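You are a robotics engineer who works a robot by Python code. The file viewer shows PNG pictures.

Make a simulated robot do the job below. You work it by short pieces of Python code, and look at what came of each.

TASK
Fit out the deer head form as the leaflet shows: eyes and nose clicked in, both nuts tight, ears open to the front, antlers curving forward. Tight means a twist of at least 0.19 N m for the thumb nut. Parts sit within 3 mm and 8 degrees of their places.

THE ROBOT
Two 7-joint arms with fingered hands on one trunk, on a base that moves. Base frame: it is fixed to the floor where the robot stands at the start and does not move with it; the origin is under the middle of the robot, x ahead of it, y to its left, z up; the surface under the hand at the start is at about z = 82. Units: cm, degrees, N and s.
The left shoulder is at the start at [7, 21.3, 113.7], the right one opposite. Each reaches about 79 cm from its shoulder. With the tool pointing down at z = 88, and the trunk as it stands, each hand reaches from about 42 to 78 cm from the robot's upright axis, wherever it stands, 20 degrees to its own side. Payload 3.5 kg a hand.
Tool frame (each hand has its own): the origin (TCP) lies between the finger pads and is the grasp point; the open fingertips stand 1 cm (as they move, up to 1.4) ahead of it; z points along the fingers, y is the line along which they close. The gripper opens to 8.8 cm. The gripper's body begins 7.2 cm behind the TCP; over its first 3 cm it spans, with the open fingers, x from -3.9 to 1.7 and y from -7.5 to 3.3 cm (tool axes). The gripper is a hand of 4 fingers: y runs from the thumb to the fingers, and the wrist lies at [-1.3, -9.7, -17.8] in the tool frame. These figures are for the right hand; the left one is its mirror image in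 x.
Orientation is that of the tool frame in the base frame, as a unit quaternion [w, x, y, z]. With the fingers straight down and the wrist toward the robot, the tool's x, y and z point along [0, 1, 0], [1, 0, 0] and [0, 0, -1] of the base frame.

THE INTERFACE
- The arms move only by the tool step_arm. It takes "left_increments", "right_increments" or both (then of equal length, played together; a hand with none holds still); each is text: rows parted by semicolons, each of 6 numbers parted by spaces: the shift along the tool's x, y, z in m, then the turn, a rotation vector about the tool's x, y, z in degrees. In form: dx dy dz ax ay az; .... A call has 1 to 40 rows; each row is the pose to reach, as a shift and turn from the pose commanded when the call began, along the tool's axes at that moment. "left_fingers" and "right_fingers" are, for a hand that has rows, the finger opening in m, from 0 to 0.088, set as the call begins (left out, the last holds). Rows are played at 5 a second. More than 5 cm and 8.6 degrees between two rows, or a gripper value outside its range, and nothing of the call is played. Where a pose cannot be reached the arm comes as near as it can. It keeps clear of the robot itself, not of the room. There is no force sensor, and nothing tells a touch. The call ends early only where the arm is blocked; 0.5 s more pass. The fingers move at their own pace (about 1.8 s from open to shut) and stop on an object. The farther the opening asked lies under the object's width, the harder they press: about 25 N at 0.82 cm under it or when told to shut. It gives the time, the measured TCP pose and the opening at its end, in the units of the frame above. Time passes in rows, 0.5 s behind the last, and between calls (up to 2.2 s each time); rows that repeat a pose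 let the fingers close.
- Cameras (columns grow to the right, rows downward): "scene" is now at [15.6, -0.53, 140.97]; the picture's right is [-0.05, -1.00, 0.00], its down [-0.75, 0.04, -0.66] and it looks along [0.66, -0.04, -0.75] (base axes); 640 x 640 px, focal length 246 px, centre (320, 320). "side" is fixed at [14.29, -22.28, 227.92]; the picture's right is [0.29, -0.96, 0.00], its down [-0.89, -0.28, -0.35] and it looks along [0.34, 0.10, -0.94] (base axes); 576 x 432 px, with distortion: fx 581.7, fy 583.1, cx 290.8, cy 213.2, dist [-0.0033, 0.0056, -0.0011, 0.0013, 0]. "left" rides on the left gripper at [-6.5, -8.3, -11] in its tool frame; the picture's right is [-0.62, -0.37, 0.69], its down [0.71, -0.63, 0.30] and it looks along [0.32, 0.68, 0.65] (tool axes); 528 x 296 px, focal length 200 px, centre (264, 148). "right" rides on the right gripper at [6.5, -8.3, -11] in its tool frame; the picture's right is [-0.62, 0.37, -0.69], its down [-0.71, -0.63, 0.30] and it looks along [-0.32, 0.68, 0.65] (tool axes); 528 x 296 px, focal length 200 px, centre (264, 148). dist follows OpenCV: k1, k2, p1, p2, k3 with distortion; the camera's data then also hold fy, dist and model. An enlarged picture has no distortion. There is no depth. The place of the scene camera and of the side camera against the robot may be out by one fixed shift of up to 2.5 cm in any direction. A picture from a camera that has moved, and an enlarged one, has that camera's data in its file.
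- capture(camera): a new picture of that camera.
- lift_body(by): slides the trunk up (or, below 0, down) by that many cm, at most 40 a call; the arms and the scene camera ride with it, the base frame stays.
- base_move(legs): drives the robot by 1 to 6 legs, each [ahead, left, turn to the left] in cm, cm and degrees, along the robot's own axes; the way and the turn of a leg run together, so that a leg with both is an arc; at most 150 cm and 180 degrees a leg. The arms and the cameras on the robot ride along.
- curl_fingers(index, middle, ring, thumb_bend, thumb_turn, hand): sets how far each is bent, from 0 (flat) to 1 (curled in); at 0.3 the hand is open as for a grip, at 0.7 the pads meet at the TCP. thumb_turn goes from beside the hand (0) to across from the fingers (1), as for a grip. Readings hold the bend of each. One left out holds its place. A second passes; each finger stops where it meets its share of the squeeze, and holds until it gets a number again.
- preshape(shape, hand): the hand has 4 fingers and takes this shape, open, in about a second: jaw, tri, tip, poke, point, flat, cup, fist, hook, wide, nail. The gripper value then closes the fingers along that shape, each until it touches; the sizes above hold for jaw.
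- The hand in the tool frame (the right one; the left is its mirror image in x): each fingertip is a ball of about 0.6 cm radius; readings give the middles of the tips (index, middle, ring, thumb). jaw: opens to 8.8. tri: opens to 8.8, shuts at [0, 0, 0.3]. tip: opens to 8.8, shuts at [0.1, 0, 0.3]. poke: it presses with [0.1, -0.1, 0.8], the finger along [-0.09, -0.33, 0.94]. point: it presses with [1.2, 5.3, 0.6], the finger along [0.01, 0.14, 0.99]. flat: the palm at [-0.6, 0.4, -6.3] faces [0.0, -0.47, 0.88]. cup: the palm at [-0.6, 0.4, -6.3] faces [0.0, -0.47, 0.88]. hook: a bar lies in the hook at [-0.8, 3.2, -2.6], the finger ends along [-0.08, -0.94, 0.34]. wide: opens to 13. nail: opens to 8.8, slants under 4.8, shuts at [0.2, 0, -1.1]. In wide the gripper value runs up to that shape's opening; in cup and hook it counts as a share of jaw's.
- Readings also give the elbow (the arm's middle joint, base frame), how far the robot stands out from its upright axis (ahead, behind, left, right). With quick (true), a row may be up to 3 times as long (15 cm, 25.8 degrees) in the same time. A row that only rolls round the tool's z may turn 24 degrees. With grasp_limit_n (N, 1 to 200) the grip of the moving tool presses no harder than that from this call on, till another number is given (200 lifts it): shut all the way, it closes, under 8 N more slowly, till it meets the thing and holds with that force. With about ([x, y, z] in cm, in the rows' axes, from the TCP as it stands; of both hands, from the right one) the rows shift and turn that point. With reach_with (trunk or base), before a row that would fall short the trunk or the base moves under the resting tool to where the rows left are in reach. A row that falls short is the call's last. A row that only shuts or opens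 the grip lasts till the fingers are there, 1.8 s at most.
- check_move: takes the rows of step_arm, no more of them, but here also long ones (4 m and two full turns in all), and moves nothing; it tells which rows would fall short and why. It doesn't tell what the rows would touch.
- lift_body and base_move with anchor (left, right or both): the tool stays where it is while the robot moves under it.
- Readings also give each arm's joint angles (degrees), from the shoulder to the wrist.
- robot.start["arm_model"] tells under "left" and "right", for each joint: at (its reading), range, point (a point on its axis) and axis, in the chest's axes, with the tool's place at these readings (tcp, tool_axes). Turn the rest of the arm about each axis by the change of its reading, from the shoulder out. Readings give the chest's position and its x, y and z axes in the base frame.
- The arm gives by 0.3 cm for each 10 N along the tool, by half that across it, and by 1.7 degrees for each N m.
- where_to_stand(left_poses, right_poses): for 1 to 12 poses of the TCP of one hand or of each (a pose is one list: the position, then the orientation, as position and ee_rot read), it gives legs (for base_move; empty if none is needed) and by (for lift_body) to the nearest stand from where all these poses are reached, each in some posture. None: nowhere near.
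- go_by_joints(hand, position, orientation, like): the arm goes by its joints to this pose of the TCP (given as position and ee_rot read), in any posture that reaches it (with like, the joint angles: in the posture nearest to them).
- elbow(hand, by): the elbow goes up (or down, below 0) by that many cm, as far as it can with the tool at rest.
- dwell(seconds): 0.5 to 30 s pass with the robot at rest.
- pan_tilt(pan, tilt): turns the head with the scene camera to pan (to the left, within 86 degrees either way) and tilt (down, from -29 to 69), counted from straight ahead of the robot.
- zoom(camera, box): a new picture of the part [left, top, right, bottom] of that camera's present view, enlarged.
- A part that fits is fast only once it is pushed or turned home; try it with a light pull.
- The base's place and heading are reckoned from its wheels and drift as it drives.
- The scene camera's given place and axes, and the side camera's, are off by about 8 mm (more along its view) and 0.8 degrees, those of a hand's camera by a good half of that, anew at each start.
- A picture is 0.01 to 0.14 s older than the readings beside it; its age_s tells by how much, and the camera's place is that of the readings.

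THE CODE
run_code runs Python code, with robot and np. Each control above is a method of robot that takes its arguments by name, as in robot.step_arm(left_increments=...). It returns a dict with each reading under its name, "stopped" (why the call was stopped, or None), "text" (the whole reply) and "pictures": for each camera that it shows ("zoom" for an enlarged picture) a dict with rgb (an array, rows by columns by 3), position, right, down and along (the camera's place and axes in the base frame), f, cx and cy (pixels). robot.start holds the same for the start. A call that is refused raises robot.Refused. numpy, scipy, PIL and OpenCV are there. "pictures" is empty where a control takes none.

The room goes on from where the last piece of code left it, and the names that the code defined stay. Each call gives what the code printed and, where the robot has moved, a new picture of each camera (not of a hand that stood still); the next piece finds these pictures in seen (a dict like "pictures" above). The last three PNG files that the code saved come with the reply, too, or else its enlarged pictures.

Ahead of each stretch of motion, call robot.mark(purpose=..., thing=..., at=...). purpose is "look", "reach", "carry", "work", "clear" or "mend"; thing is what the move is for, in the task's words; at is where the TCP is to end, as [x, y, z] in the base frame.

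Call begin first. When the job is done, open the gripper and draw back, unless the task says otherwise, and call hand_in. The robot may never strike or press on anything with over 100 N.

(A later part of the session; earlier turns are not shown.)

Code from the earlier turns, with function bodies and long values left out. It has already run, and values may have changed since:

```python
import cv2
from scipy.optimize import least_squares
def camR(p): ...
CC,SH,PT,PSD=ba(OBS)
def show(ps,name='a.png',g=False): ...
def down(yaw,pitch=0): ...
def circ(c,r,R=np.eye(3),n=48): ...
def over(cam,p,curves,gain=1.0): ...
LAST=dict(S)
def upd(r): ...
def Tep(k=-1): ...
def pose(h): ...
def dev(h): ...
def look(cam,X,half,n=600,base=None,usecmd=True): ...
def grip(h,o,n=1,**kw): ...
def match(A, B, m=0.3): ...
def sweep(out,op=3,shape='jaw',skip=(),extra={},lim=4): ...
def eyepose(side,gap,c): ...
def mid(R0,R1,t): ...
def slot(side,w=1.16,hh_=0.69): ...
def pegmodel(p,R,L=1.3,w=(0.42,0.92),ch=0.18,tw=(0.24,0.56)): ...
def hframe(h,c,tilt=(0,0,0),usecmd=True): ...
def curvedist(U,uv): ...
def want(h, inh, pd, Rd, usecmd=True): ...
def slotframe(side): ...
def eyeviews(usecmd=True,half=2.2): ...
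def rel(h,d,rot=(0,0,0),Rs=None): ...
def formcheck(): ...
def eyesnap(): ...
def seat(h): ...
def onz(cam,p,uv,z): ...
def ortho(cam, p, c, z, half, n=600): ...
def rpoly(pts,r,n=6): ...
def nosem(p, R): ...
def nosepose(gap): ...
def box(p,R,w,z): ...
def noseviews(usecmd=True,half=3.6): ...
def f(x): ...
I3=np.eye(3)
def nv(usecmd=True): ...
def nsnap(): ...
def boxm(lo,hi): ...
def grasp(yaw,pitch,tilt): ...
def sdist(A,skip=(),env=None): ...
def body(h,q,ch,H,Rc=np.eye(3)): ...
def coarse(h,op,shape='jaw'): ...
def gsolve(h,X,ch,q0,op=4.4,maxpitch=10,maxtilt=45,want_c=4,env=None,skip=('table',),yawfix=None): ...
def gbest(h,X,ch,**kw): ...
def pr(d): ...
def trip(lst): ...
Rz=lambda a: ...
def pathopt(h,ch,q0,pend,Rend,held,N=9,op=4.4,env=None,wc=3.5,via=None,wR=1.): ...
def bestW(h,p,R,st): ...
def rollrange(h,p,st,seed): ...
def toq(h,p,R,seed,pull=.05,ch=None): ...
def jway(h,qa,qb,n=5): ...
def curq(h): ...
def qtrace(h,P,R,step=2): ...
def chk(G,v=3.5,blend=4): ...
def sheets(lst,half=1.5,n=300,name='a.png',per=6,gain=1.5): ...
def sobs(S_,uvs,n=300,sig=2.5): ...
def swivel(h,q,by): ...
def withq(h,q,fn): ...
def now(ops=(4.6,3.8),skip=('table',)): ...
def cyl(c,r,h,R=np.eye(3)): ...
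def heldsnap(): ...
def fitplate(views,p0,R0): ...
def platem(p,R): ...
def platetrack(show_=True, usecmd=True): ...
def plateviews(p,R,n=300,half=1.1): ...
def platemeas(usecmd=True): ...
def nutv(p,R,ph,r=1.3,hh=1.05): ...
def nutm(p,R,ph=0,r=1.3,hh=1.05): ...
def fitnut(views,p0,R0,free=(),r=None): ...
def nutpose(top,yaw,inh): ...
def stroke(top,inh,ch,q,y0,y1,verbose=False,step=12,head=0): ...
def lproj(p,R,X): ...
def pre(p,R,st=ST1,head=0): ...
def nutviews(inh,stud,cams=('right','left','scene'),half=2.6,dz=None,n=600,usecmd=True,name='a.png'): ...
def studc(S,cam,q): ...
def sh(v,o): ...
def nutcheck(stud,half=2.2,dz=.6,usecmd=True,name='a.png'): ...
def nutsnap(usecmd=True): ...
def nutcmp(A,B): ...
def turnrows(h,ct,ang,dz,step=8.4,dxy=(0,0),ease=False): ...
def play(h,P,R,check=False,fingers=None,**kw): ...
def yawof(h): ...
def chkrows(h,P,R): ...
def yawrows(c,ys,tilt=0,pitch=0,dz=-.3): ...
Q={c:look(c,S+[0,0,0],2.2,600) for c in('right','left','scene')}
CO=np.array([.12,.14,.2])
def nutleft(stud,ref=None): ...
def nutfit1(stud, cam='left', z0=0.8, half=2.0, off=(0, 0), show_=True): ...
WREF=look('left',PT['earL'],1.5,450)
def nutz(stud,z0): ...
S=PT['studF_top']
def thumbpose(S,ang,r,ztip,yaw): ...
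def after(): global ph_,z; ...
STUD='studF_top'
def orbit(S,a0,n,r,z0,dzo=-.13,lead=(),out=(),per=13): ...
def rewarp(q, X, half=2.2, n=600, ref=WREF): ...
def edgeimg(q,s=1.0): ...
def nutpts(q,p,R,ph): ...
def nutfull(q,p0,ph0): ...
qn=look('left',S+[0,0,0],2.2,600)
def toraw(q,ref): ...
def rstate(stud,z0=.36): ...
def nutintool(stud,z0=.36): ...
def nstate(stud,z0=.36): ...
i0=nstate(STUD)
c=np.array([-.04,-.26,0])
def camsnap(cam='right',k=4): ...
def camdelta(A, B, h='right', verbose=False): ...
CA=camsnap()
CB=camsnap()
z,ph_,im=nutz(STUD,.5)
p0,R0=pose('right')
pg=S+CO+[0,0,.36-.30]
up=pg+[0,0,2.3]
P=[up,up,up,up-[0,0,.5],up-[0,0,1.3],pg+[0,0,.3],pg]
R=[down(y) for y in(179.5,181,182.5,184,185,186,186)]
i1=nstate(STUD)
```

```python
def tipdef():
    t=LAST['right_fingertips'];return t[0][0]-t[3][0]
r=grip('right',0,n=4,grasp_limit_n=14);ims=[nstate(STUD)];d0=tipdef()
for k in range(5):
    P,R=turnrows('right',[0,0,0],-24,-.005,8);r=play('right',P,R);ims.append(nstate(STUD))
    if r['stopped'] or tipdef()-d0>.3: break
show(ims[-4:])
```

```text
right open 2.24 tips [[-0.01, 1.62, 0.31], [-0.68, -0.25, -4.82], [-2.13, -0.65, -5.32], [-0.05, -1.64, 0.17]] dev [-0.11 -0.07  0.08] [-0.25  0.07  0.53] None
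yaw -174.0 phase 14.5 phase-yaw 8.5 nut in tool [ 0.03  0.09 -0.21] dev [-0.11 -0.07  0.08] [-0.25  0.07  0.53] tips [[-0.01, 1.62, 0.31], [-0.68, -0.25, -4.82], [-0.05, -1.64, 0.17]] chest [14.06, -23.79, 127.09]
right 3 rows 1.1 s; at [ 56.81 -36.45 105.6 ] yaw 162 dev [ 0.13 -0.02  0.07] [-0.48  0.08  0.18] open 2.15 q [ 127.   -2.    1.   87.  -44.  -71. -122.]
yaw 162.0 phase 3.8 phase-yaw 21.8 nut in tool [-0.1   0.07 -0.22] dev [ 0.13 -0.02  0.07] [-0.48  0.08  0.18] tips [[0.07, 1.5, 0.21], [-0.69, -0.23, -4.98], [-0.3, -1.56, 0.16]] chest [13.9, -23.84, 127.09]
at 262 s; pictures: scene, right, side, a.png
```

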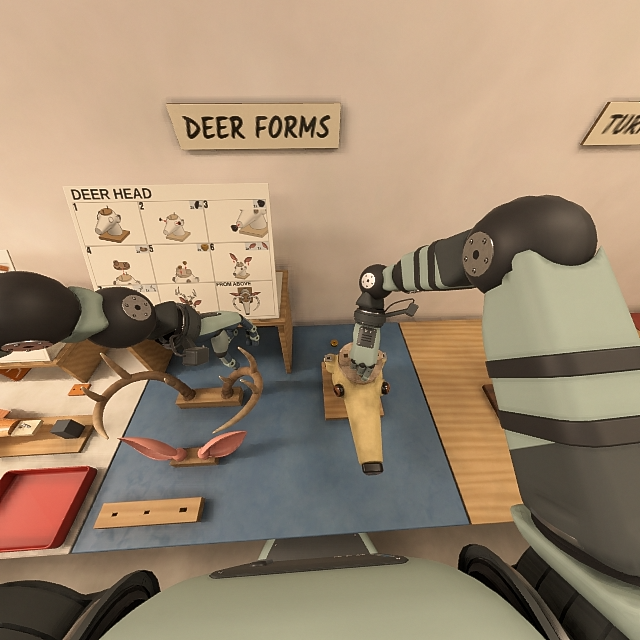

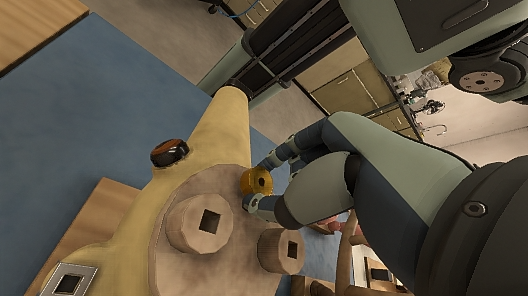

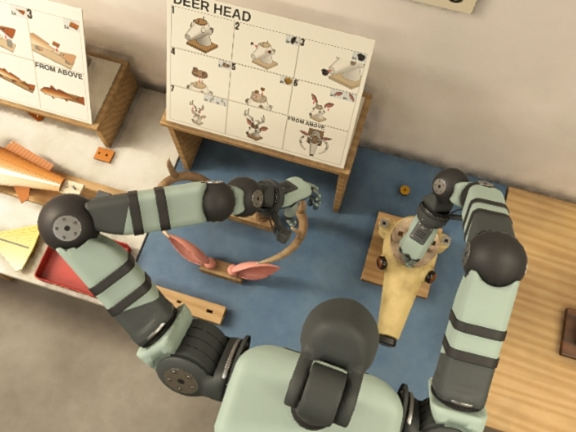

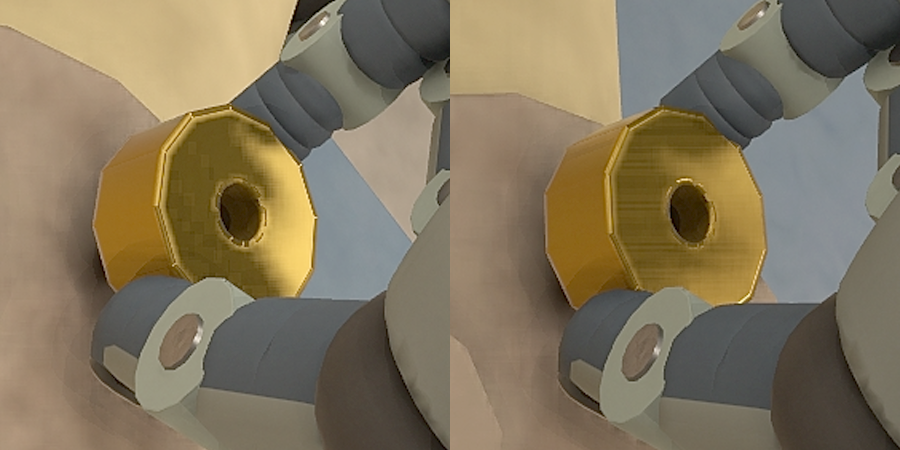

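```python
ims=[]
for k in range(2):
    P,R=turnrows('right',[0,0,0],-16,0,8);r=play('right',P,R);ims.append(nstate(STUD))
    if r['stopped'] or tipdef()-d0>1.2: break
show(ims[-4:])
```

```text
right 2 rows 0.8 s; at [ 56.81 -36.45 105.6 ] yaw 146 dev [ 0.11 -0.06  0.1 ] [-0.36  0.2   0.25] open 2.12 q [ 129.    4.    4.   91.  -36.  -65. -115.]
yaw 146.0 phase 19.2 phase-yaw 23.2 nut in tool [-0.1   0.05 -0.23] dev [ 0.11 -0.06  0.1 ] [-0.36  0.2   0.25] tips [[0.12, 1.52, 0.29], [-0.69, -0.23, -4.98], [-0.3, -1.56, 0.16]] chest [13.92, -23.87, 126.95]
right 2 rows 0.8 s; at [ 56.81 -36.45 105.6 ] yaw 130 dev [ 0.11 -0.08  0.08] [ 0.03  0.25 -0.04] open 2.11 q [ 132.    8.    4.   97.  -33.  -55. -107.]
yaw 130.0 phase 10.3 phase-yaw 0.3 nut in tool [-0.09  0.   -0.26] dev [ 0.11 -0.08  0.08] [ 0.03  0.25 -0.04] tips [[0.18, 1.6, 0.33], [-0.69, -0.23, -4.98], [-0.3, -1.56, 0.16]] chest [14.06, -23.9, 126.93]
at 263 s; pictures: scene, right, side, a.png
```

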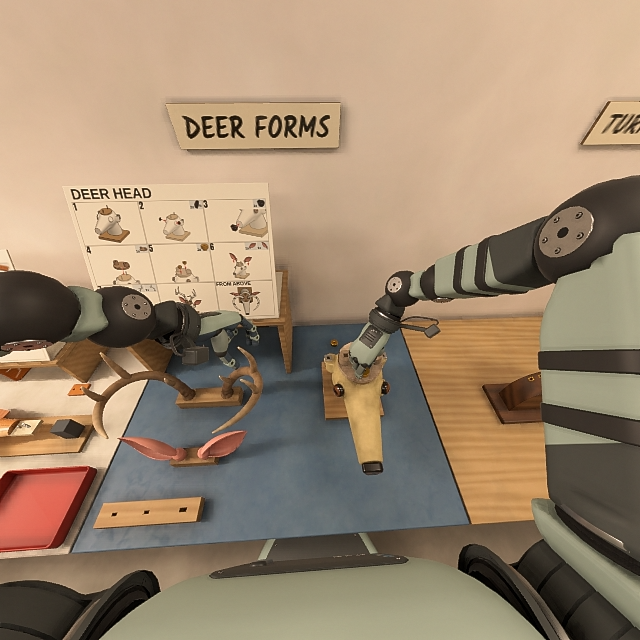

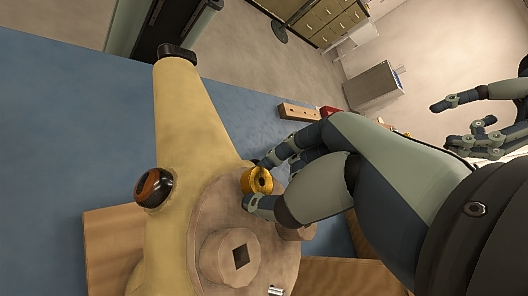

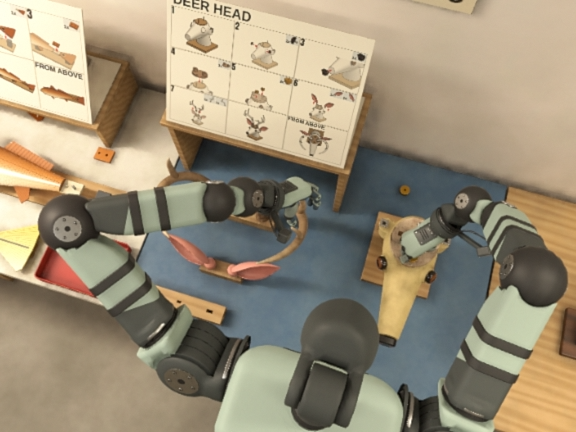

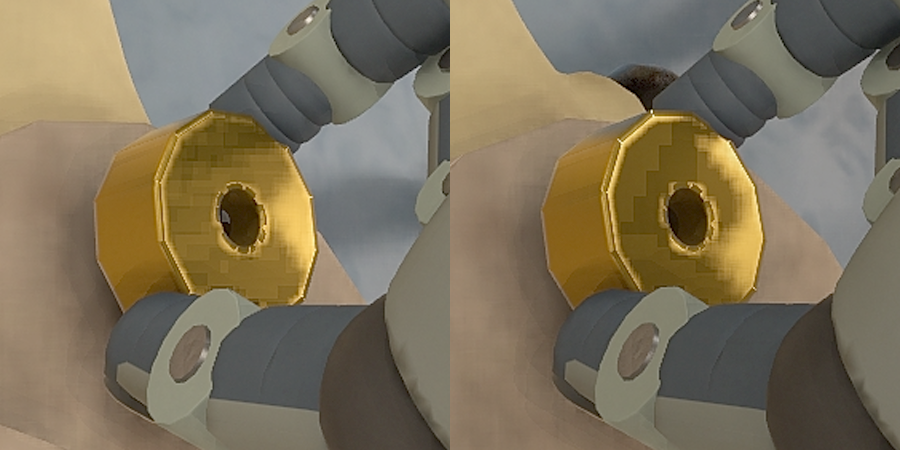

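```python
ims=[];last=nutintool(STUD)[1]
for k in range(3):
    P,R=turnrows('right',[0,0,0],-16,0,8);r=play('right',P,R);ims.append(nstate(STUD));ph=nutintool(STUD)[1];adv=(last-ph+5)%30-5;last=ph;print('advance',adv)
    if r['stopped'] or tipdef()-d0>1.2 or adv<4: break
show(ims[-4:])
```

```text
right 2 rows 0.8 s; at [ 56.81 -36.45 105.6 ] yaw 114 dev [0.58 0.09 0.1 ] [-0.48  0.6  -0.17] open 1.92 q [134.  12.   4. 104. -31. -46. -98.]
yaw 114.0 phase 4.2 phase-yaw 10.2 nut in tool [ 0.56  0.33 -0.19] dev [0.58 0.09 0.1 ] [-0.48  0.6  -0.17] tips [[0.04, 1.3, 0.14], [-0.69, -0.23, -4.98], [1.0, -0.71, -0.1]] chest [13.63, -23.91, 126.93]
advance 6.1062990226398846
right 2 rows 0.9 s; at [ 56.81 -36.45 105.6 ] yaw 98 dev [0.8  0.3  0.08] [-0.07  0.91  0.06] open 1.44 q [138.  15.   4. 111. -27. -34. -90.]
yaw 98.0 phase 0.5 phase-yaw 22.5 nut in tool [-0.79 -0.2  -0.28] dev [0.8  0.3  0.08] [-0.07  0.91  0.06] tips [[0.16, 1.01, 0.18], [-0.69, -0.23, -4.98], [0.86, -0.22, -0.08]] chest [13.52, -23.79, 126.95]
advance -0.03108797015585818
at 265 s; pictures: scene, right, side, a.png
```

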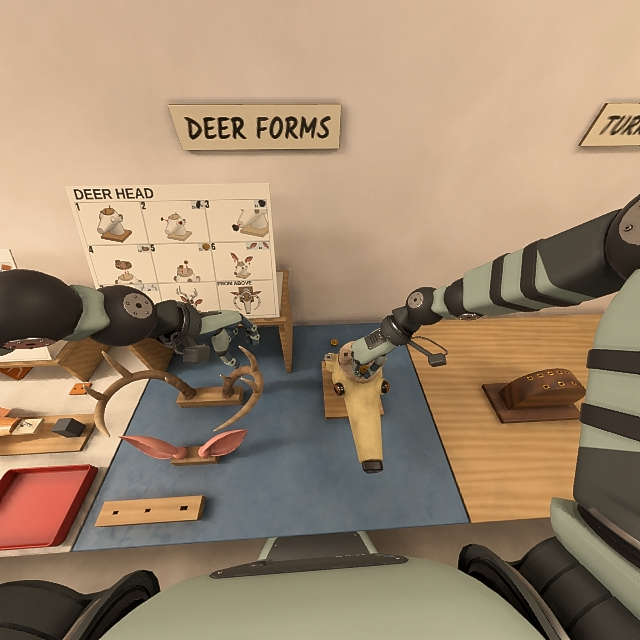

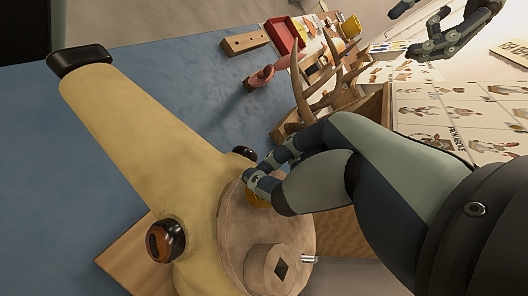

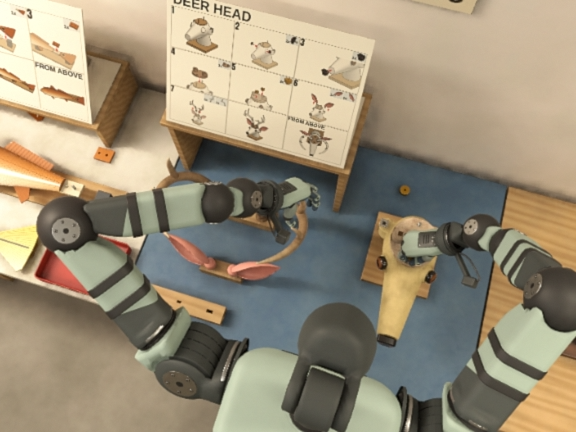

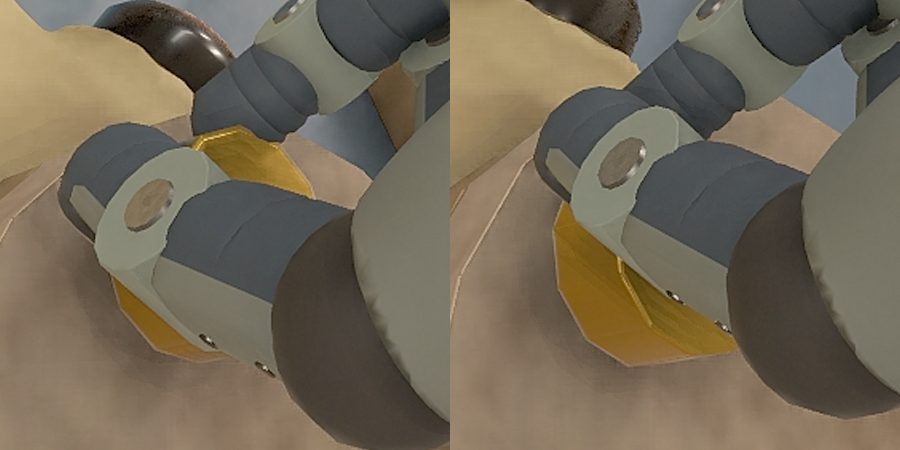

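```python
CA=camsnap();print(LAST['right_bend'],LAST['right_fingertips'])
r=grip('right',3.4,n=1)
CB=camsnap();camdelta(CB,CA)
i1=nstate(STUD);z,ph_,im=nutz(STUD,.5);show([cv2.resize(i1,(600,600)),im,over('scene',look('scene',S+[0,0,-.5],2.2,600),nutm(S+[0,0,z],I3,ph_),1.6)])
```

```text
[0.68, 1.0, 1.0, 0.66, 0.97] [[0.16, 1.01, 0.18], [-0.69, -0.23, -4.98], [-2.14, -0.31, -5.56], [0.86, -0.22, -0.08]]
right open 3.46 tips [[0.0, 2.35, 0.26], [-0.67, -0.3, -3.91], [-2.07, -0.59, -4.72], [-0.03, -2.33, 0.35]] dev [ 0.1   0.08 -0.01] [0.11 0.12 0.18] None
features 36 median res (mrad) 0.68 shift(tool) [0.475, 0.31, 0.139] turn(tool) [-0.165, 0.913, -0.247]
yaw 98.0 phase 1.5 phase-yaw 23.5 nut in tool [-0.13  0.14 -0.22] dev [ 0.1   0.08 -0.01] [0.11 0.12 0.18] tips [[0.0, 2.35, 0.26], [-0.67, -0.3, -3.91], [-0.03, -2.33, 0.35]] chest [13.96, -23.76, 127.01]
nut top above stud top 0.379 phase 0.1 du -9.7 ref [-4.59 12.41] 1.0
at 267 s; pictures: scene, right, side, a.png
```

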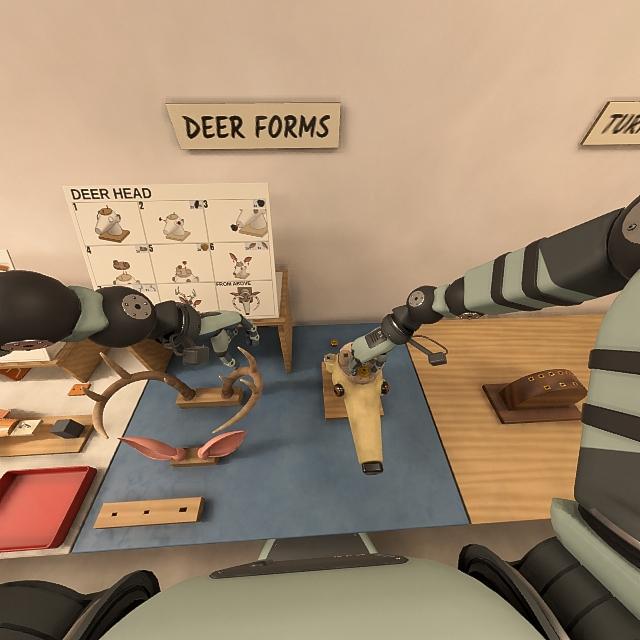

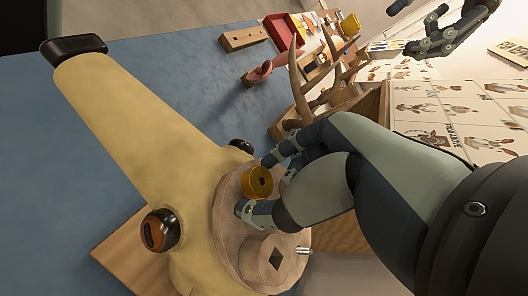

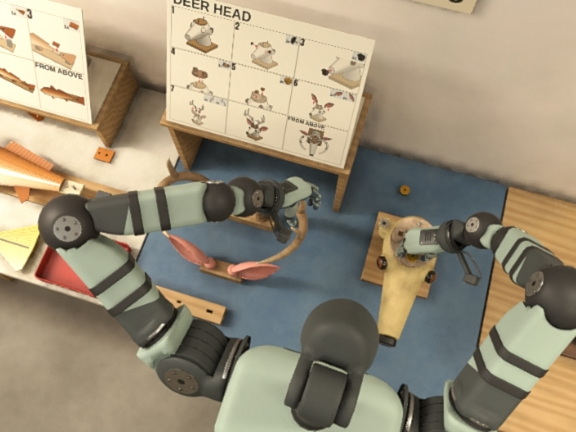

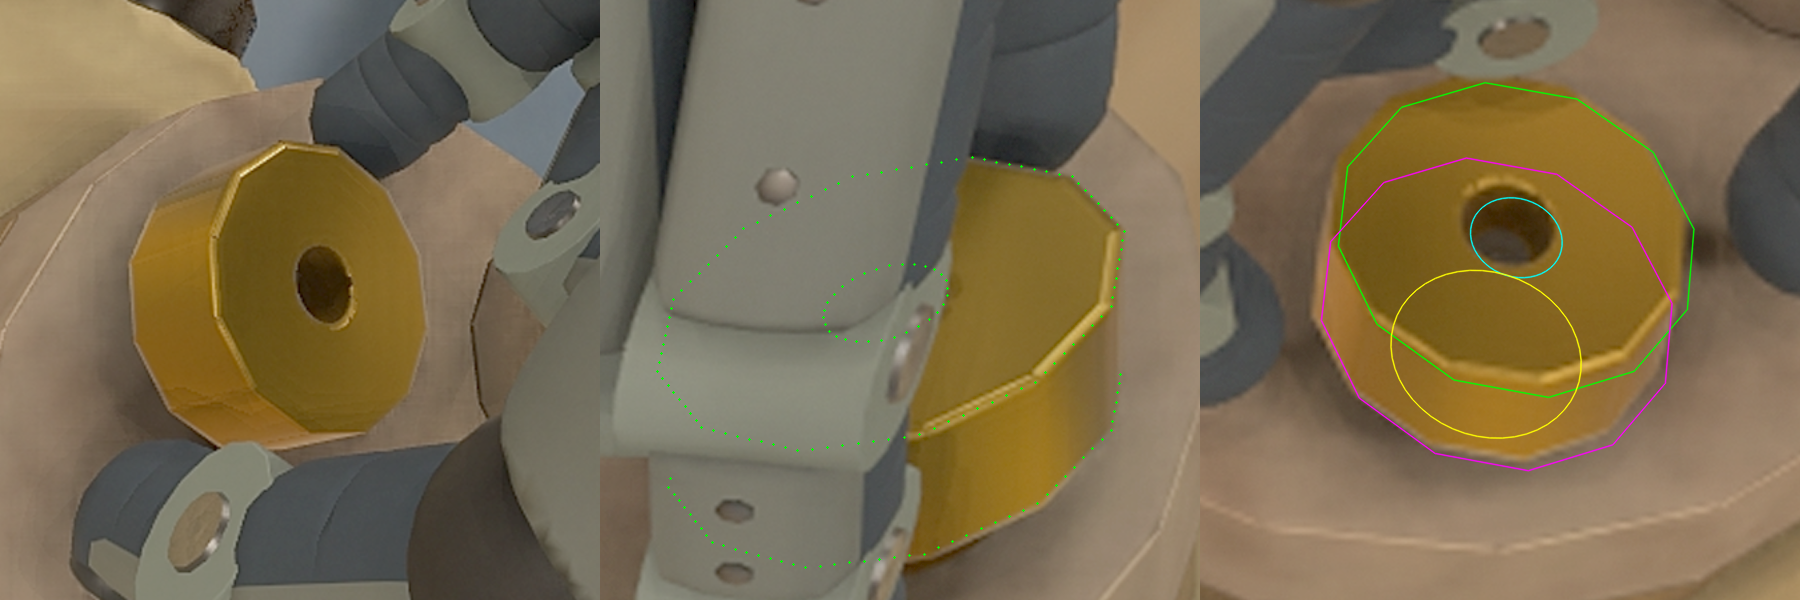

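```python
SB=PT['studB_top'];qb=look('left',SB+[0,0,-.7],1.3,600);s,mx=match(WREF,look('left',PT['earL'],1.5,450),.25);print(s)
N=PT['nut2'];print(N)
ims=[over('left',qb,[circ(SB,.22)]+studc(SB,'left',qb),1.8)]
for c in('left','scene'):
    q=look(c,N-[0,0,.8],2,600);ims.append(over(c,q,[circ(N,.345),circ(N-[0,0,1.04],1.29),circ(N-[0,0,1.7],.7)],2.2))
show(ims)
q=Q['left'];z1=.718;show([over('left',toraw(qn,qn),[],2.0),over('left',q,[circ(S+[0,0,z1-1.7],.7),circ(S+[0,0,z1],.345),circ(S+[0,0,z1-1.04],1.29)],2.0)],'b.png')
```

```text
[-4.59 12.41]
[ 81.59 -33.17  83.68]
at 267 s; pictures: a.png, b.png
```

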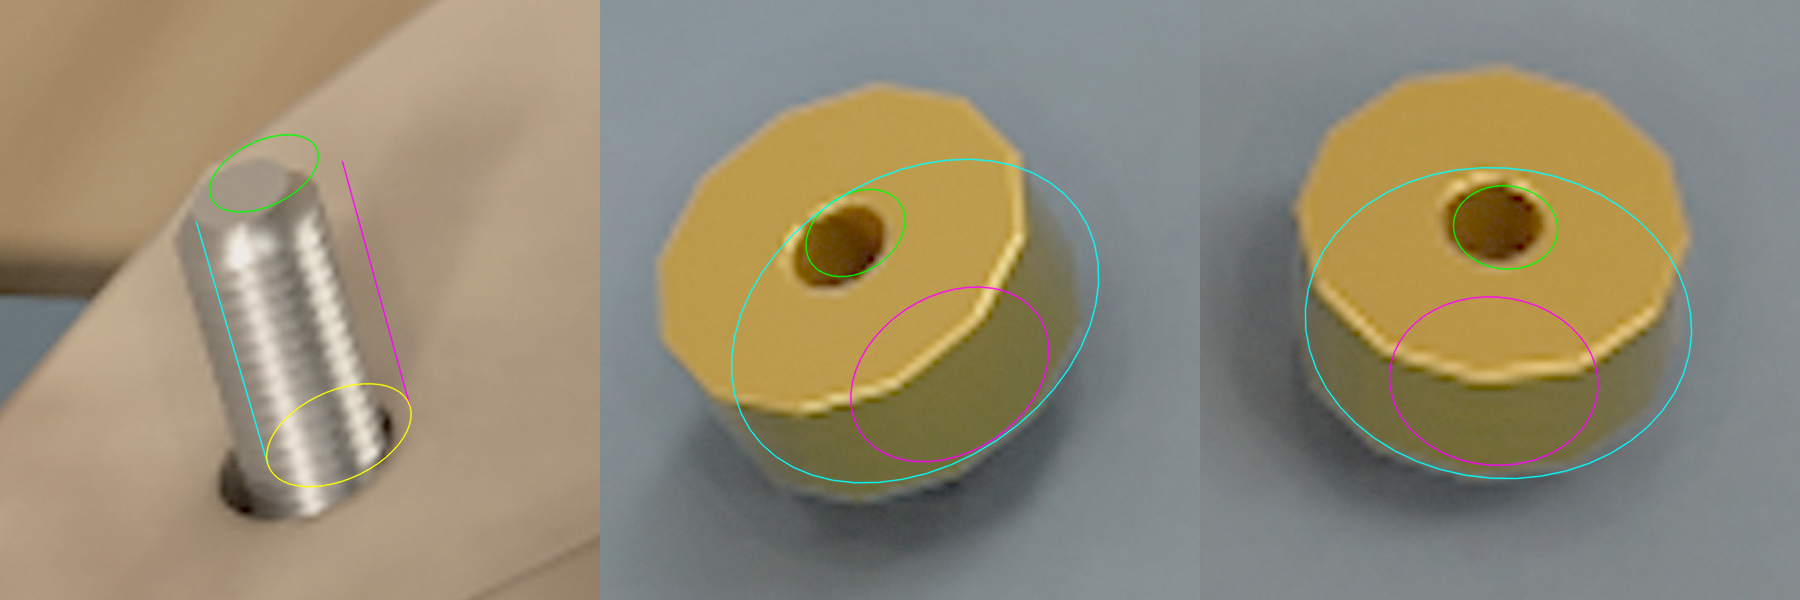

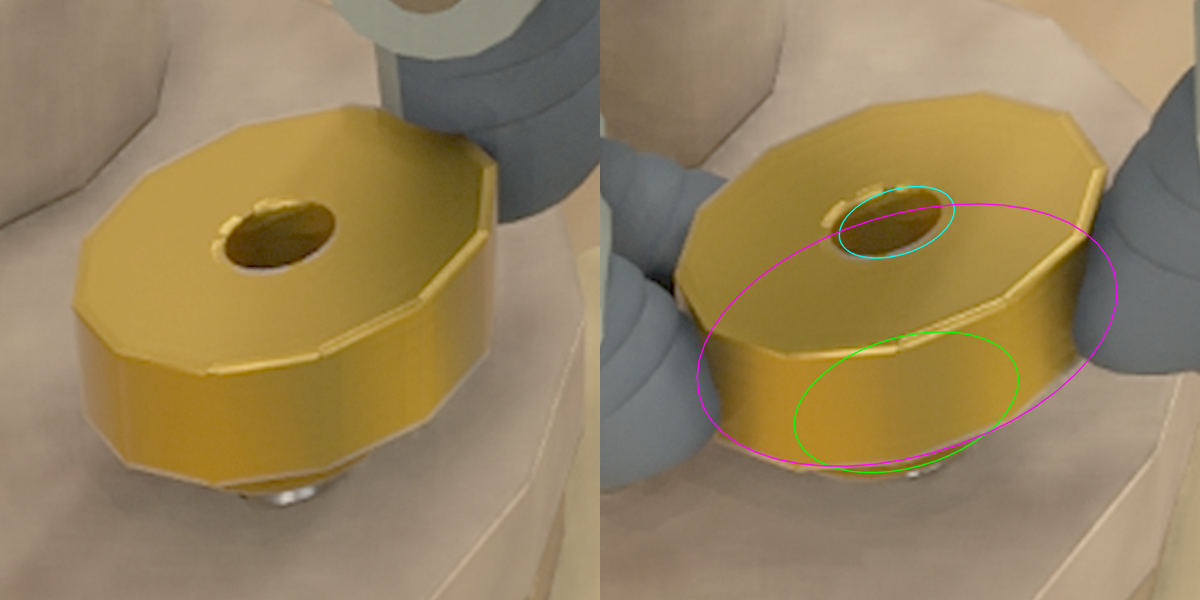

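```python
print(LAST['right_bend'],LAST['right_fingertips'])
r=upd(robot.curl_fingers(index=.55,thumb_bend=.55,thumb_turn=.92,hand='right'))
print(LAST['right_bend'],LAST['right_fingertips'],LAST['right_shape']);print(r['text'][:300])
i1=nstate(STUD);show([i1])
```

```text
[0.54, 0.93, 0.95, 0.54, 1.0] [[0.0, 2.35, 0.26], [-0.67, -0.3, -3.91], [-2.07, -0.59, -4.72], [-0.03, -2.33, 0.35]]
[0.55, 0.93, 0.95, 0.55, 0.95] [[0.45, 2.18, 0.26], [-0.68, -0.27, -3.9], [-2.07, -0.59, -4.72], [0.84, -2.35, 0.36]] fingers
time: 267.7
left_position: [54.55, -11.79, 117.07]
left_ee_rot: [0.071, 0.836, 0.533, -0.109]
left_opening: 4.05
left_shape: tri
left_bend: [0.52, 0.52, 0.95, 0.53, 1.0]
left_fingertips: [[-0.72, 2.55, 0.25], [0.83, 2.52, 0.26], [2.1, -0.56, -4.72], [0.04, -2.64, 0.19]]
left_joint angles: [147.9, 51
yaw 98.0 phase 29.7 phase-yaw 21.7 nut in tool [-0.15  0.11 -0.21] dev [ 0.1   0.09 -0.02] [0.11 0.12 0.18] tips [[0.45, 2.18, 0.26], [-0.68, -0.27, -3.9], [0.84, -2.35, 0.36]] chest [13.93, -23.74, 127.01]
at 268 s; pictures: scene, side, a.png
```

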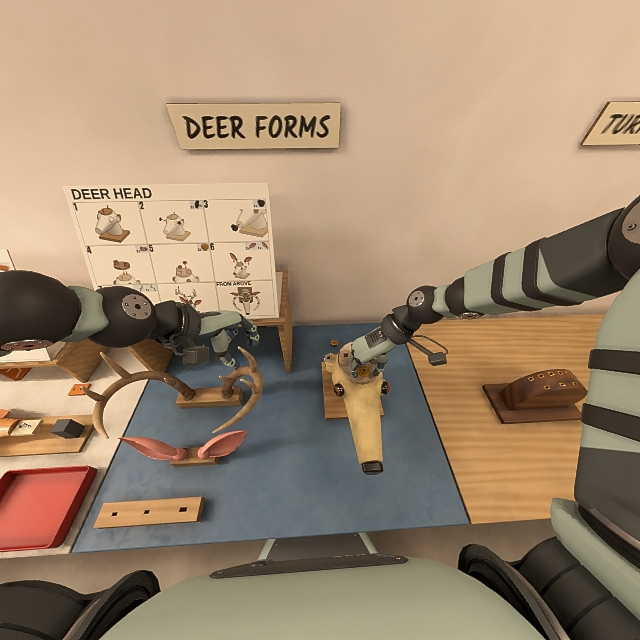

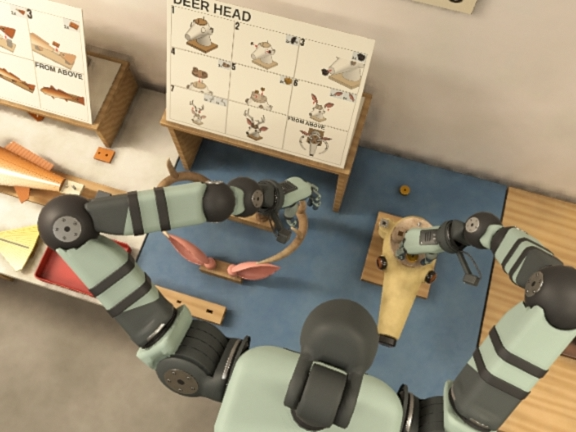

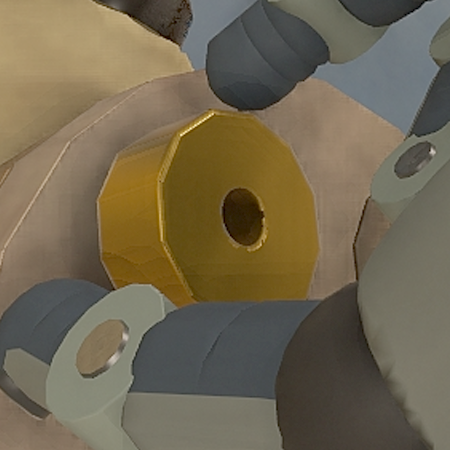

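```python
p0,R0=pose('right');d=R0@np.array([-.95,.15,0])
r=play('right',np.array([p0+d*.6,p0+d]),np.array([R0,R0]),grasp_limit_n=25)
i0=nstate(STUD);C0=camsnap()
r=upd(robot.curl_fingers(index=.8,thumb_bend=.8,thumb_turn=.90,hand='right'))
print(LAST['right_bend'],LAST['right_opening']);i1=nstate(STUD);C1=camsnap();camdelta(C0,C1);print(LAST['chest axes'])
show([i0,i1,over('scene',look('scene',S+[0,0,-.2],2.6,450),[],1.6)])
```

```text
right 2 rows 0.8 s; at [ 57.73 -36.17 105.6 ] yaw 98 dev [0.14 0.08 0.09] [0.11 0.12 0.18] open 3.19 q [136.  14.   5. 108. -27. -34. -89.]
yaw 98.0 phase 28.8 phase-yaw 20.8 nut in tool [ 0.88 -0.13 -0.24] dev [0.14 0.08 0.09] [0.11 0.12 0.18] tips [[0.45, 2.18, 0.26], [-0.68, -0.27, -3.9], [0.84, -2.35, 0.36]] chest [13.96, -23.74, 127.01]
[0.6, 0.93, 0.95, 0.65, 0.94] 1.69
yaw 98.0 phase 28.9 phase-yaw 20.9 nut in tool [ 1.1   0.26 -0.3 ] dev [-0.18 -0.41  0.12] [0.23 0.02 0.29] tips [[0.83, 1.76, 0.24], [-0.68, -0.27, -3.9], [1.27, -1.3, 0.26]] chest [14.03, -24.08, 126.97]
features 47 median res (mrad) 0.5 shift(tool) [-0.225, -0.442, 0.113] turn(tool) [0.099, -0.128, 0.228]
[[1.0, 0.0059, -0.0042], [-0.0059, 1.0, 0.0009], [0.0042, -0.0009, 1.0]]
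at 270 s; pictures: scene, right, side, a.png
```

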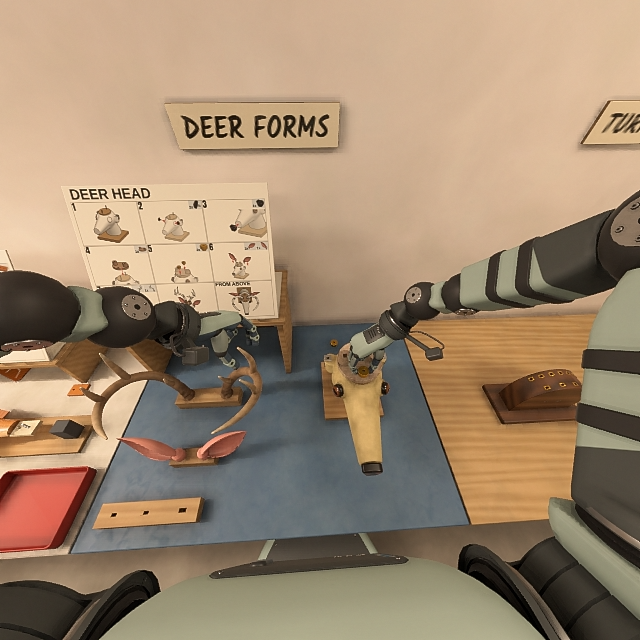

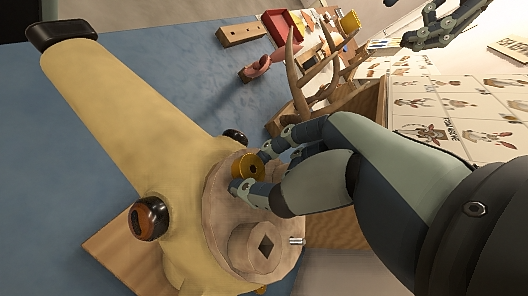

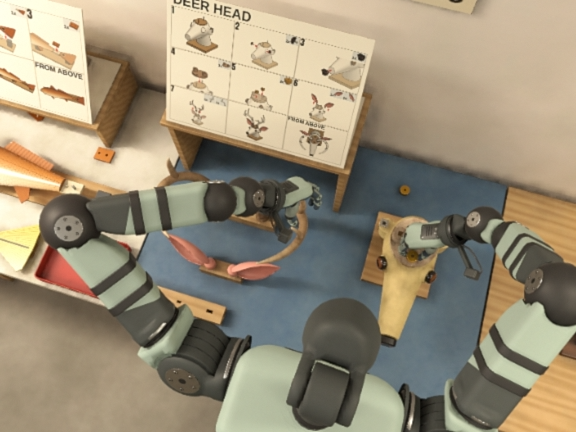

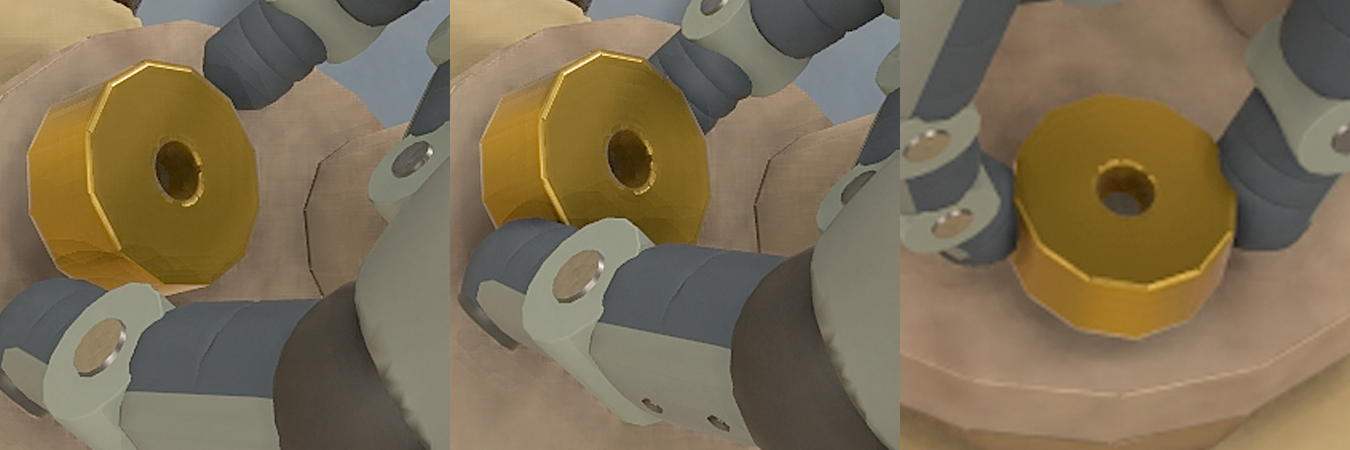

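```python
J1=np.array(LAST['right_joint angles']);print(J1)
r=upd(robot.curl_fingers(thumb_turn=.86,hand='right'))
print(LAST['right_bend'],LAST['right_opening'],LAST['right_joint angles']);i2=nstate(STUD);C2=camsnap();camdelta(C0,C2);print(LAST['chest axes'])
show([i1,i2,over('scene',look('scene',S+[0,0,-.2],2.6,450),[],1.6)])
```

```text
[136.6  14.5   4.4 107.7 -27.2 -34.5 -89. ]
[0.6, 0.93, 0.95, 0.66, 0.94] 1.69 [136.7, 14.5, 4.4, 107.7, -27.2, -34.5, -89.0]
yaw 98.0 phase 28.9 phase-yaw 20.9 nut in tool [ 1.12  0.26 -0.3 ] dev [-0.19 -0.41  0.12] [0.23 0.02 0.29] tips [[0.83, 1.76, 0.24], [-0.68, -0.27, -3.9], [1.27, -1.3, 0.26]] chest [14.03, -24.08, 126.97]
features 43 median res (mrad) 0.45 shift(tool) [-0.191, -0.436, 0.063] turn(tool) [0.16, -0.381, 0.123]
[[1.0, 0.0061, -0.0042], [-0.0061, 1.0, 0.001], [0.0042, -0.0009, 1.0]]
at 270 s; pictures: scene, side, a.png
```

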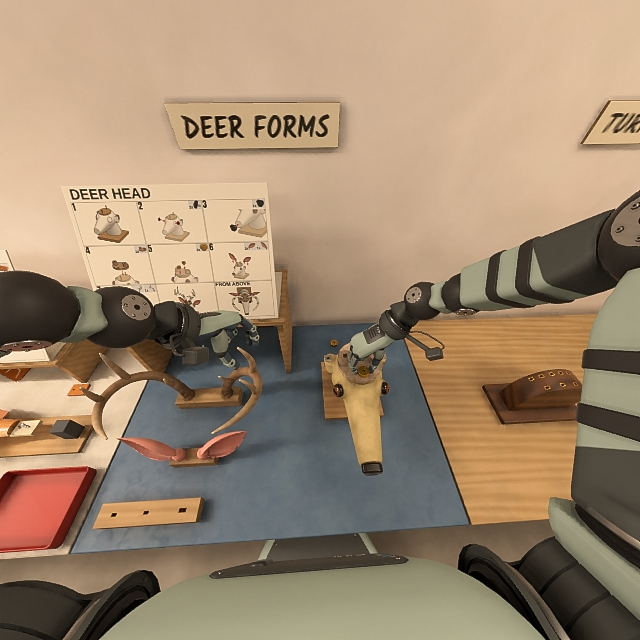

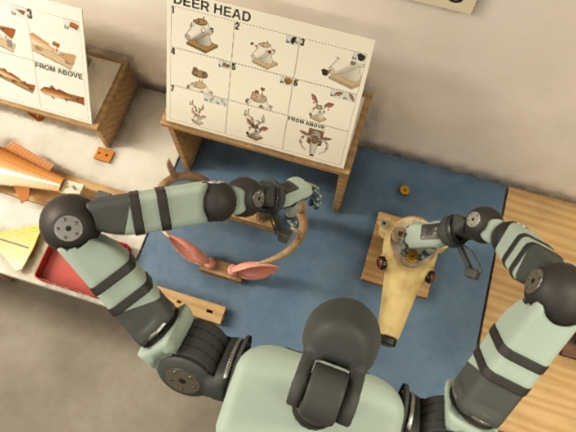

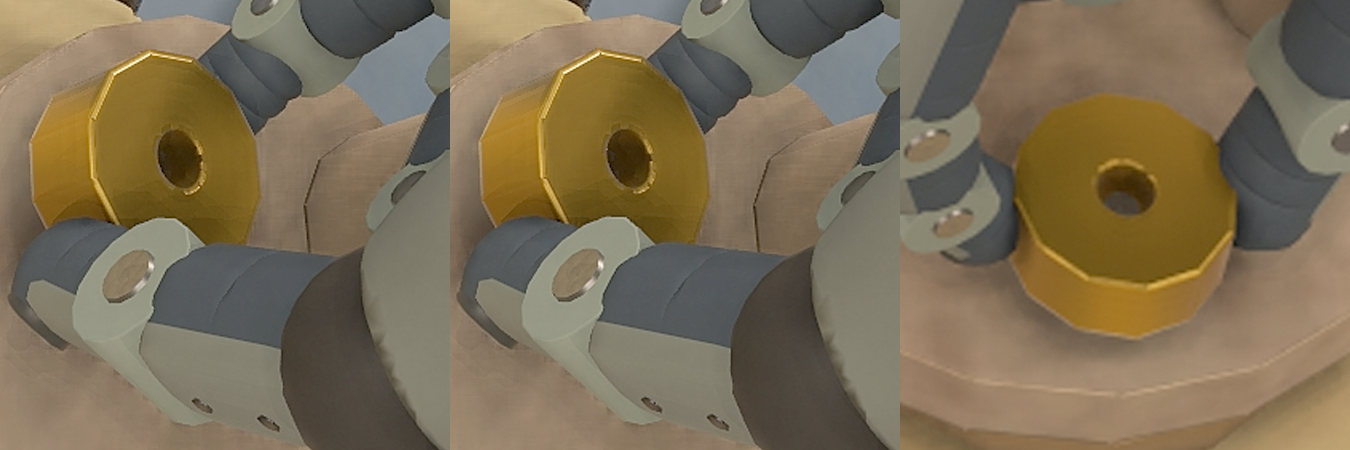

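```python
def load(ref):
    d=dev('right');ch=np.array(LAST['chest position'])-ref['chest'];R=pose('right')[1]
    print('  hand shift (tool)',np.round(d[0]-ref['dev'],2),'chest shift (tool axes)',np.round(R.T@ch,2),'q',LAST['right_joint angles'],'bend',LAST['right_bend'])
REF=dict(dev=np.array([.12,.08,.05]),chest=np.array([13.95,-23.74,127.01]))
r=upd(robot.curl_fingers(index=.5,hand='right'));ims=[nstate(STUD)];load(REF)
p0,R0=pose('right');d=R0@np.array([.5,.15,0])
r=play('right',np.array([p0+d*.33,p0+d*.66,p0+d]),np.array([R0]*3));ims.append(nstate(STUD));load(REF)
show(ims+[over('scene',look('scene',S+[0,0,-.2],2.6,450),[],1.6)])
```

```text
yaw 98.0 phase 0.6 phase-yaw 22.6 nut in tool [ 0.69 -0.14 -0.26] dev [ 0.38 -0.    0.  ] [0.09 0.35 0.18] tips [[0.58, 2.86, 0.29], [-0.68, -0.27, -3.9], [1.75, -1.61, 0.33]] chest [13.81, -23.84, 127.06]
  hand shift (tool) [ 0.26 -0.08 -0.05] chest shift (tool axes) [ 0.15 -0.08 -0.05] q [136.6, 14.5, 4.5, 108.0, -27.2, -34.5, -88.8] bend [0.5, 0.93, 0.95, 0.64, 0.89]
right 3 rows 1.1 s; at [ 57.21 -36.09 105.6 ] yaw 98 dev [ 0.09  0.03 -0.06] [-0.01  0.11  0.18] open 3.11 q [137.  14.   4. 109. -27. -34. -89.]
yaw 98.0 phase 5.1 phase-yaw 27.1 nut in tool [ 0.38 -0.37 -0.17] dev [ 0.09  0.03 -0.06] [-0.01  0.11  0.18] tips [[0.49, 2.88, 0.37], [-0.68, -0.27, -3.9], [2.13, -1.55, 0.21]] chest [13.86, -23.88, 126.97]
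  hand shift (tool) [-0.03 -0.05 -0.11] chest shift (tool axes) [ 0.11 -0.13  0.04] q [137.2, 14.4, 4.3, 109.3, -27.2, -33.7, -89.2] bend [0.49, 0.93, 0.95, 0.66, 0.85]
at 273 s; pictures: scene, right, side, a.png
```

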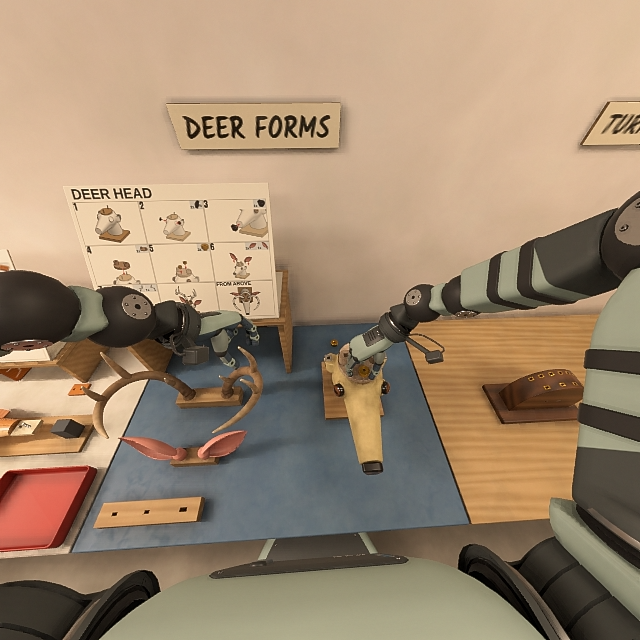

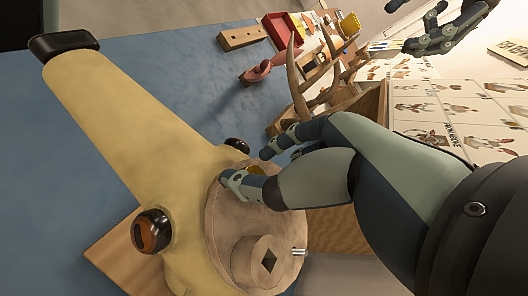

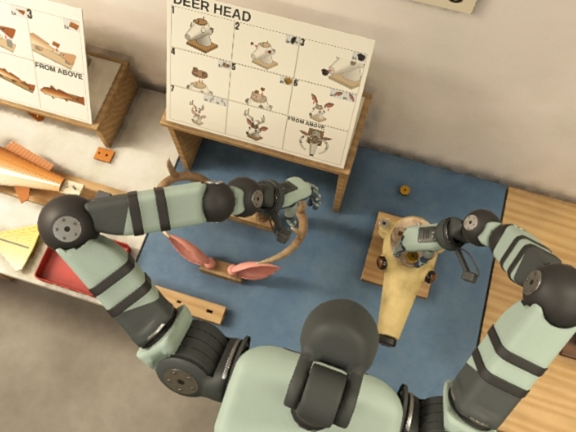

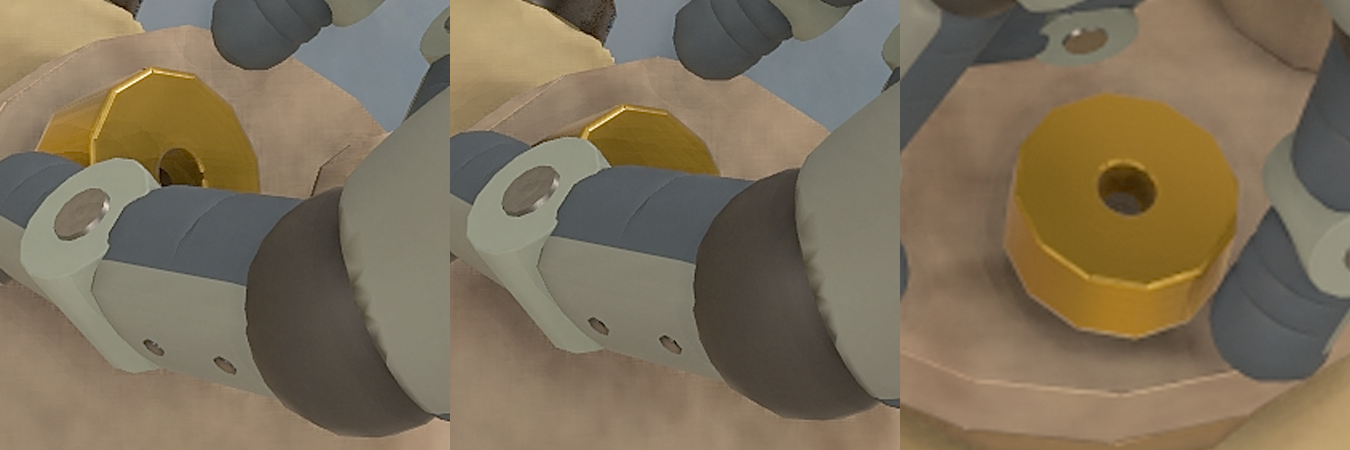

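```python
r=upd(robot.curl_fingers(thumb_bend=.3,thumb_turn=1.0,hand='right'))
ims=[nstate(STUD)];REF=dict(dev=dev('right')[0],chest=np.array(LAST['chest position']));load(REF);T0=nutintool(STUD)[0]
r=upd(robot.curl_fingers(index=.8,hand='right'));ims.append(nstate(STUD));load(REF)
show(ims+[over('scene',look('scene',S+[0,0,-.2],2.6,450),[],1.6)])
```

```text
yaw 98.0 phase 0.2 phase-yaw 22.2 nut in tool [ 0.29 -0.17 -0.19] dev [ 0.1   0.01 -0.04] [-0.02  0.23  0.18] tips [[0.49, 2.88, 0.37], [-0.68, -0.27, -3.9], [-0.08, -4.99, 0.08]] chest [13.86, -23.88, 126.97]
  hand shift (tool) [0. 0. 0.] chest shift (tool axes) [0. 0. 0.] q [137.2, 14.4, 4.3, 109.3, -27.2, -33.7, -89.2] bend [0.49, 0.93, 0.95, 0.33, 0.98]
yaw 98.0 phase 2.3 phase-yaw 24.3 nut in tool [ 0.3  -0.6  -0.26] dev [0.01 0.4  0.08] [-0.02  0.23  0.06] tips [[0.47, 0.92, 0.14], [-0.68, -0.27, -3.9], [0.04, -5.13, 0.11]] chest [14.01, -23.64, 126.86]
  hand shift (tool) [-0.09  0.39  0.12] chest shift (tool axes) [-0.18  0.22  0.11] q [137.1, 14.3, 4.5, 109.4, -27.3, -33.5, -89.1] bend [0.7, 0.93, 0.95, 0.33, 0.98]
at 275 s; pictures: scene, right, side, a.png
```

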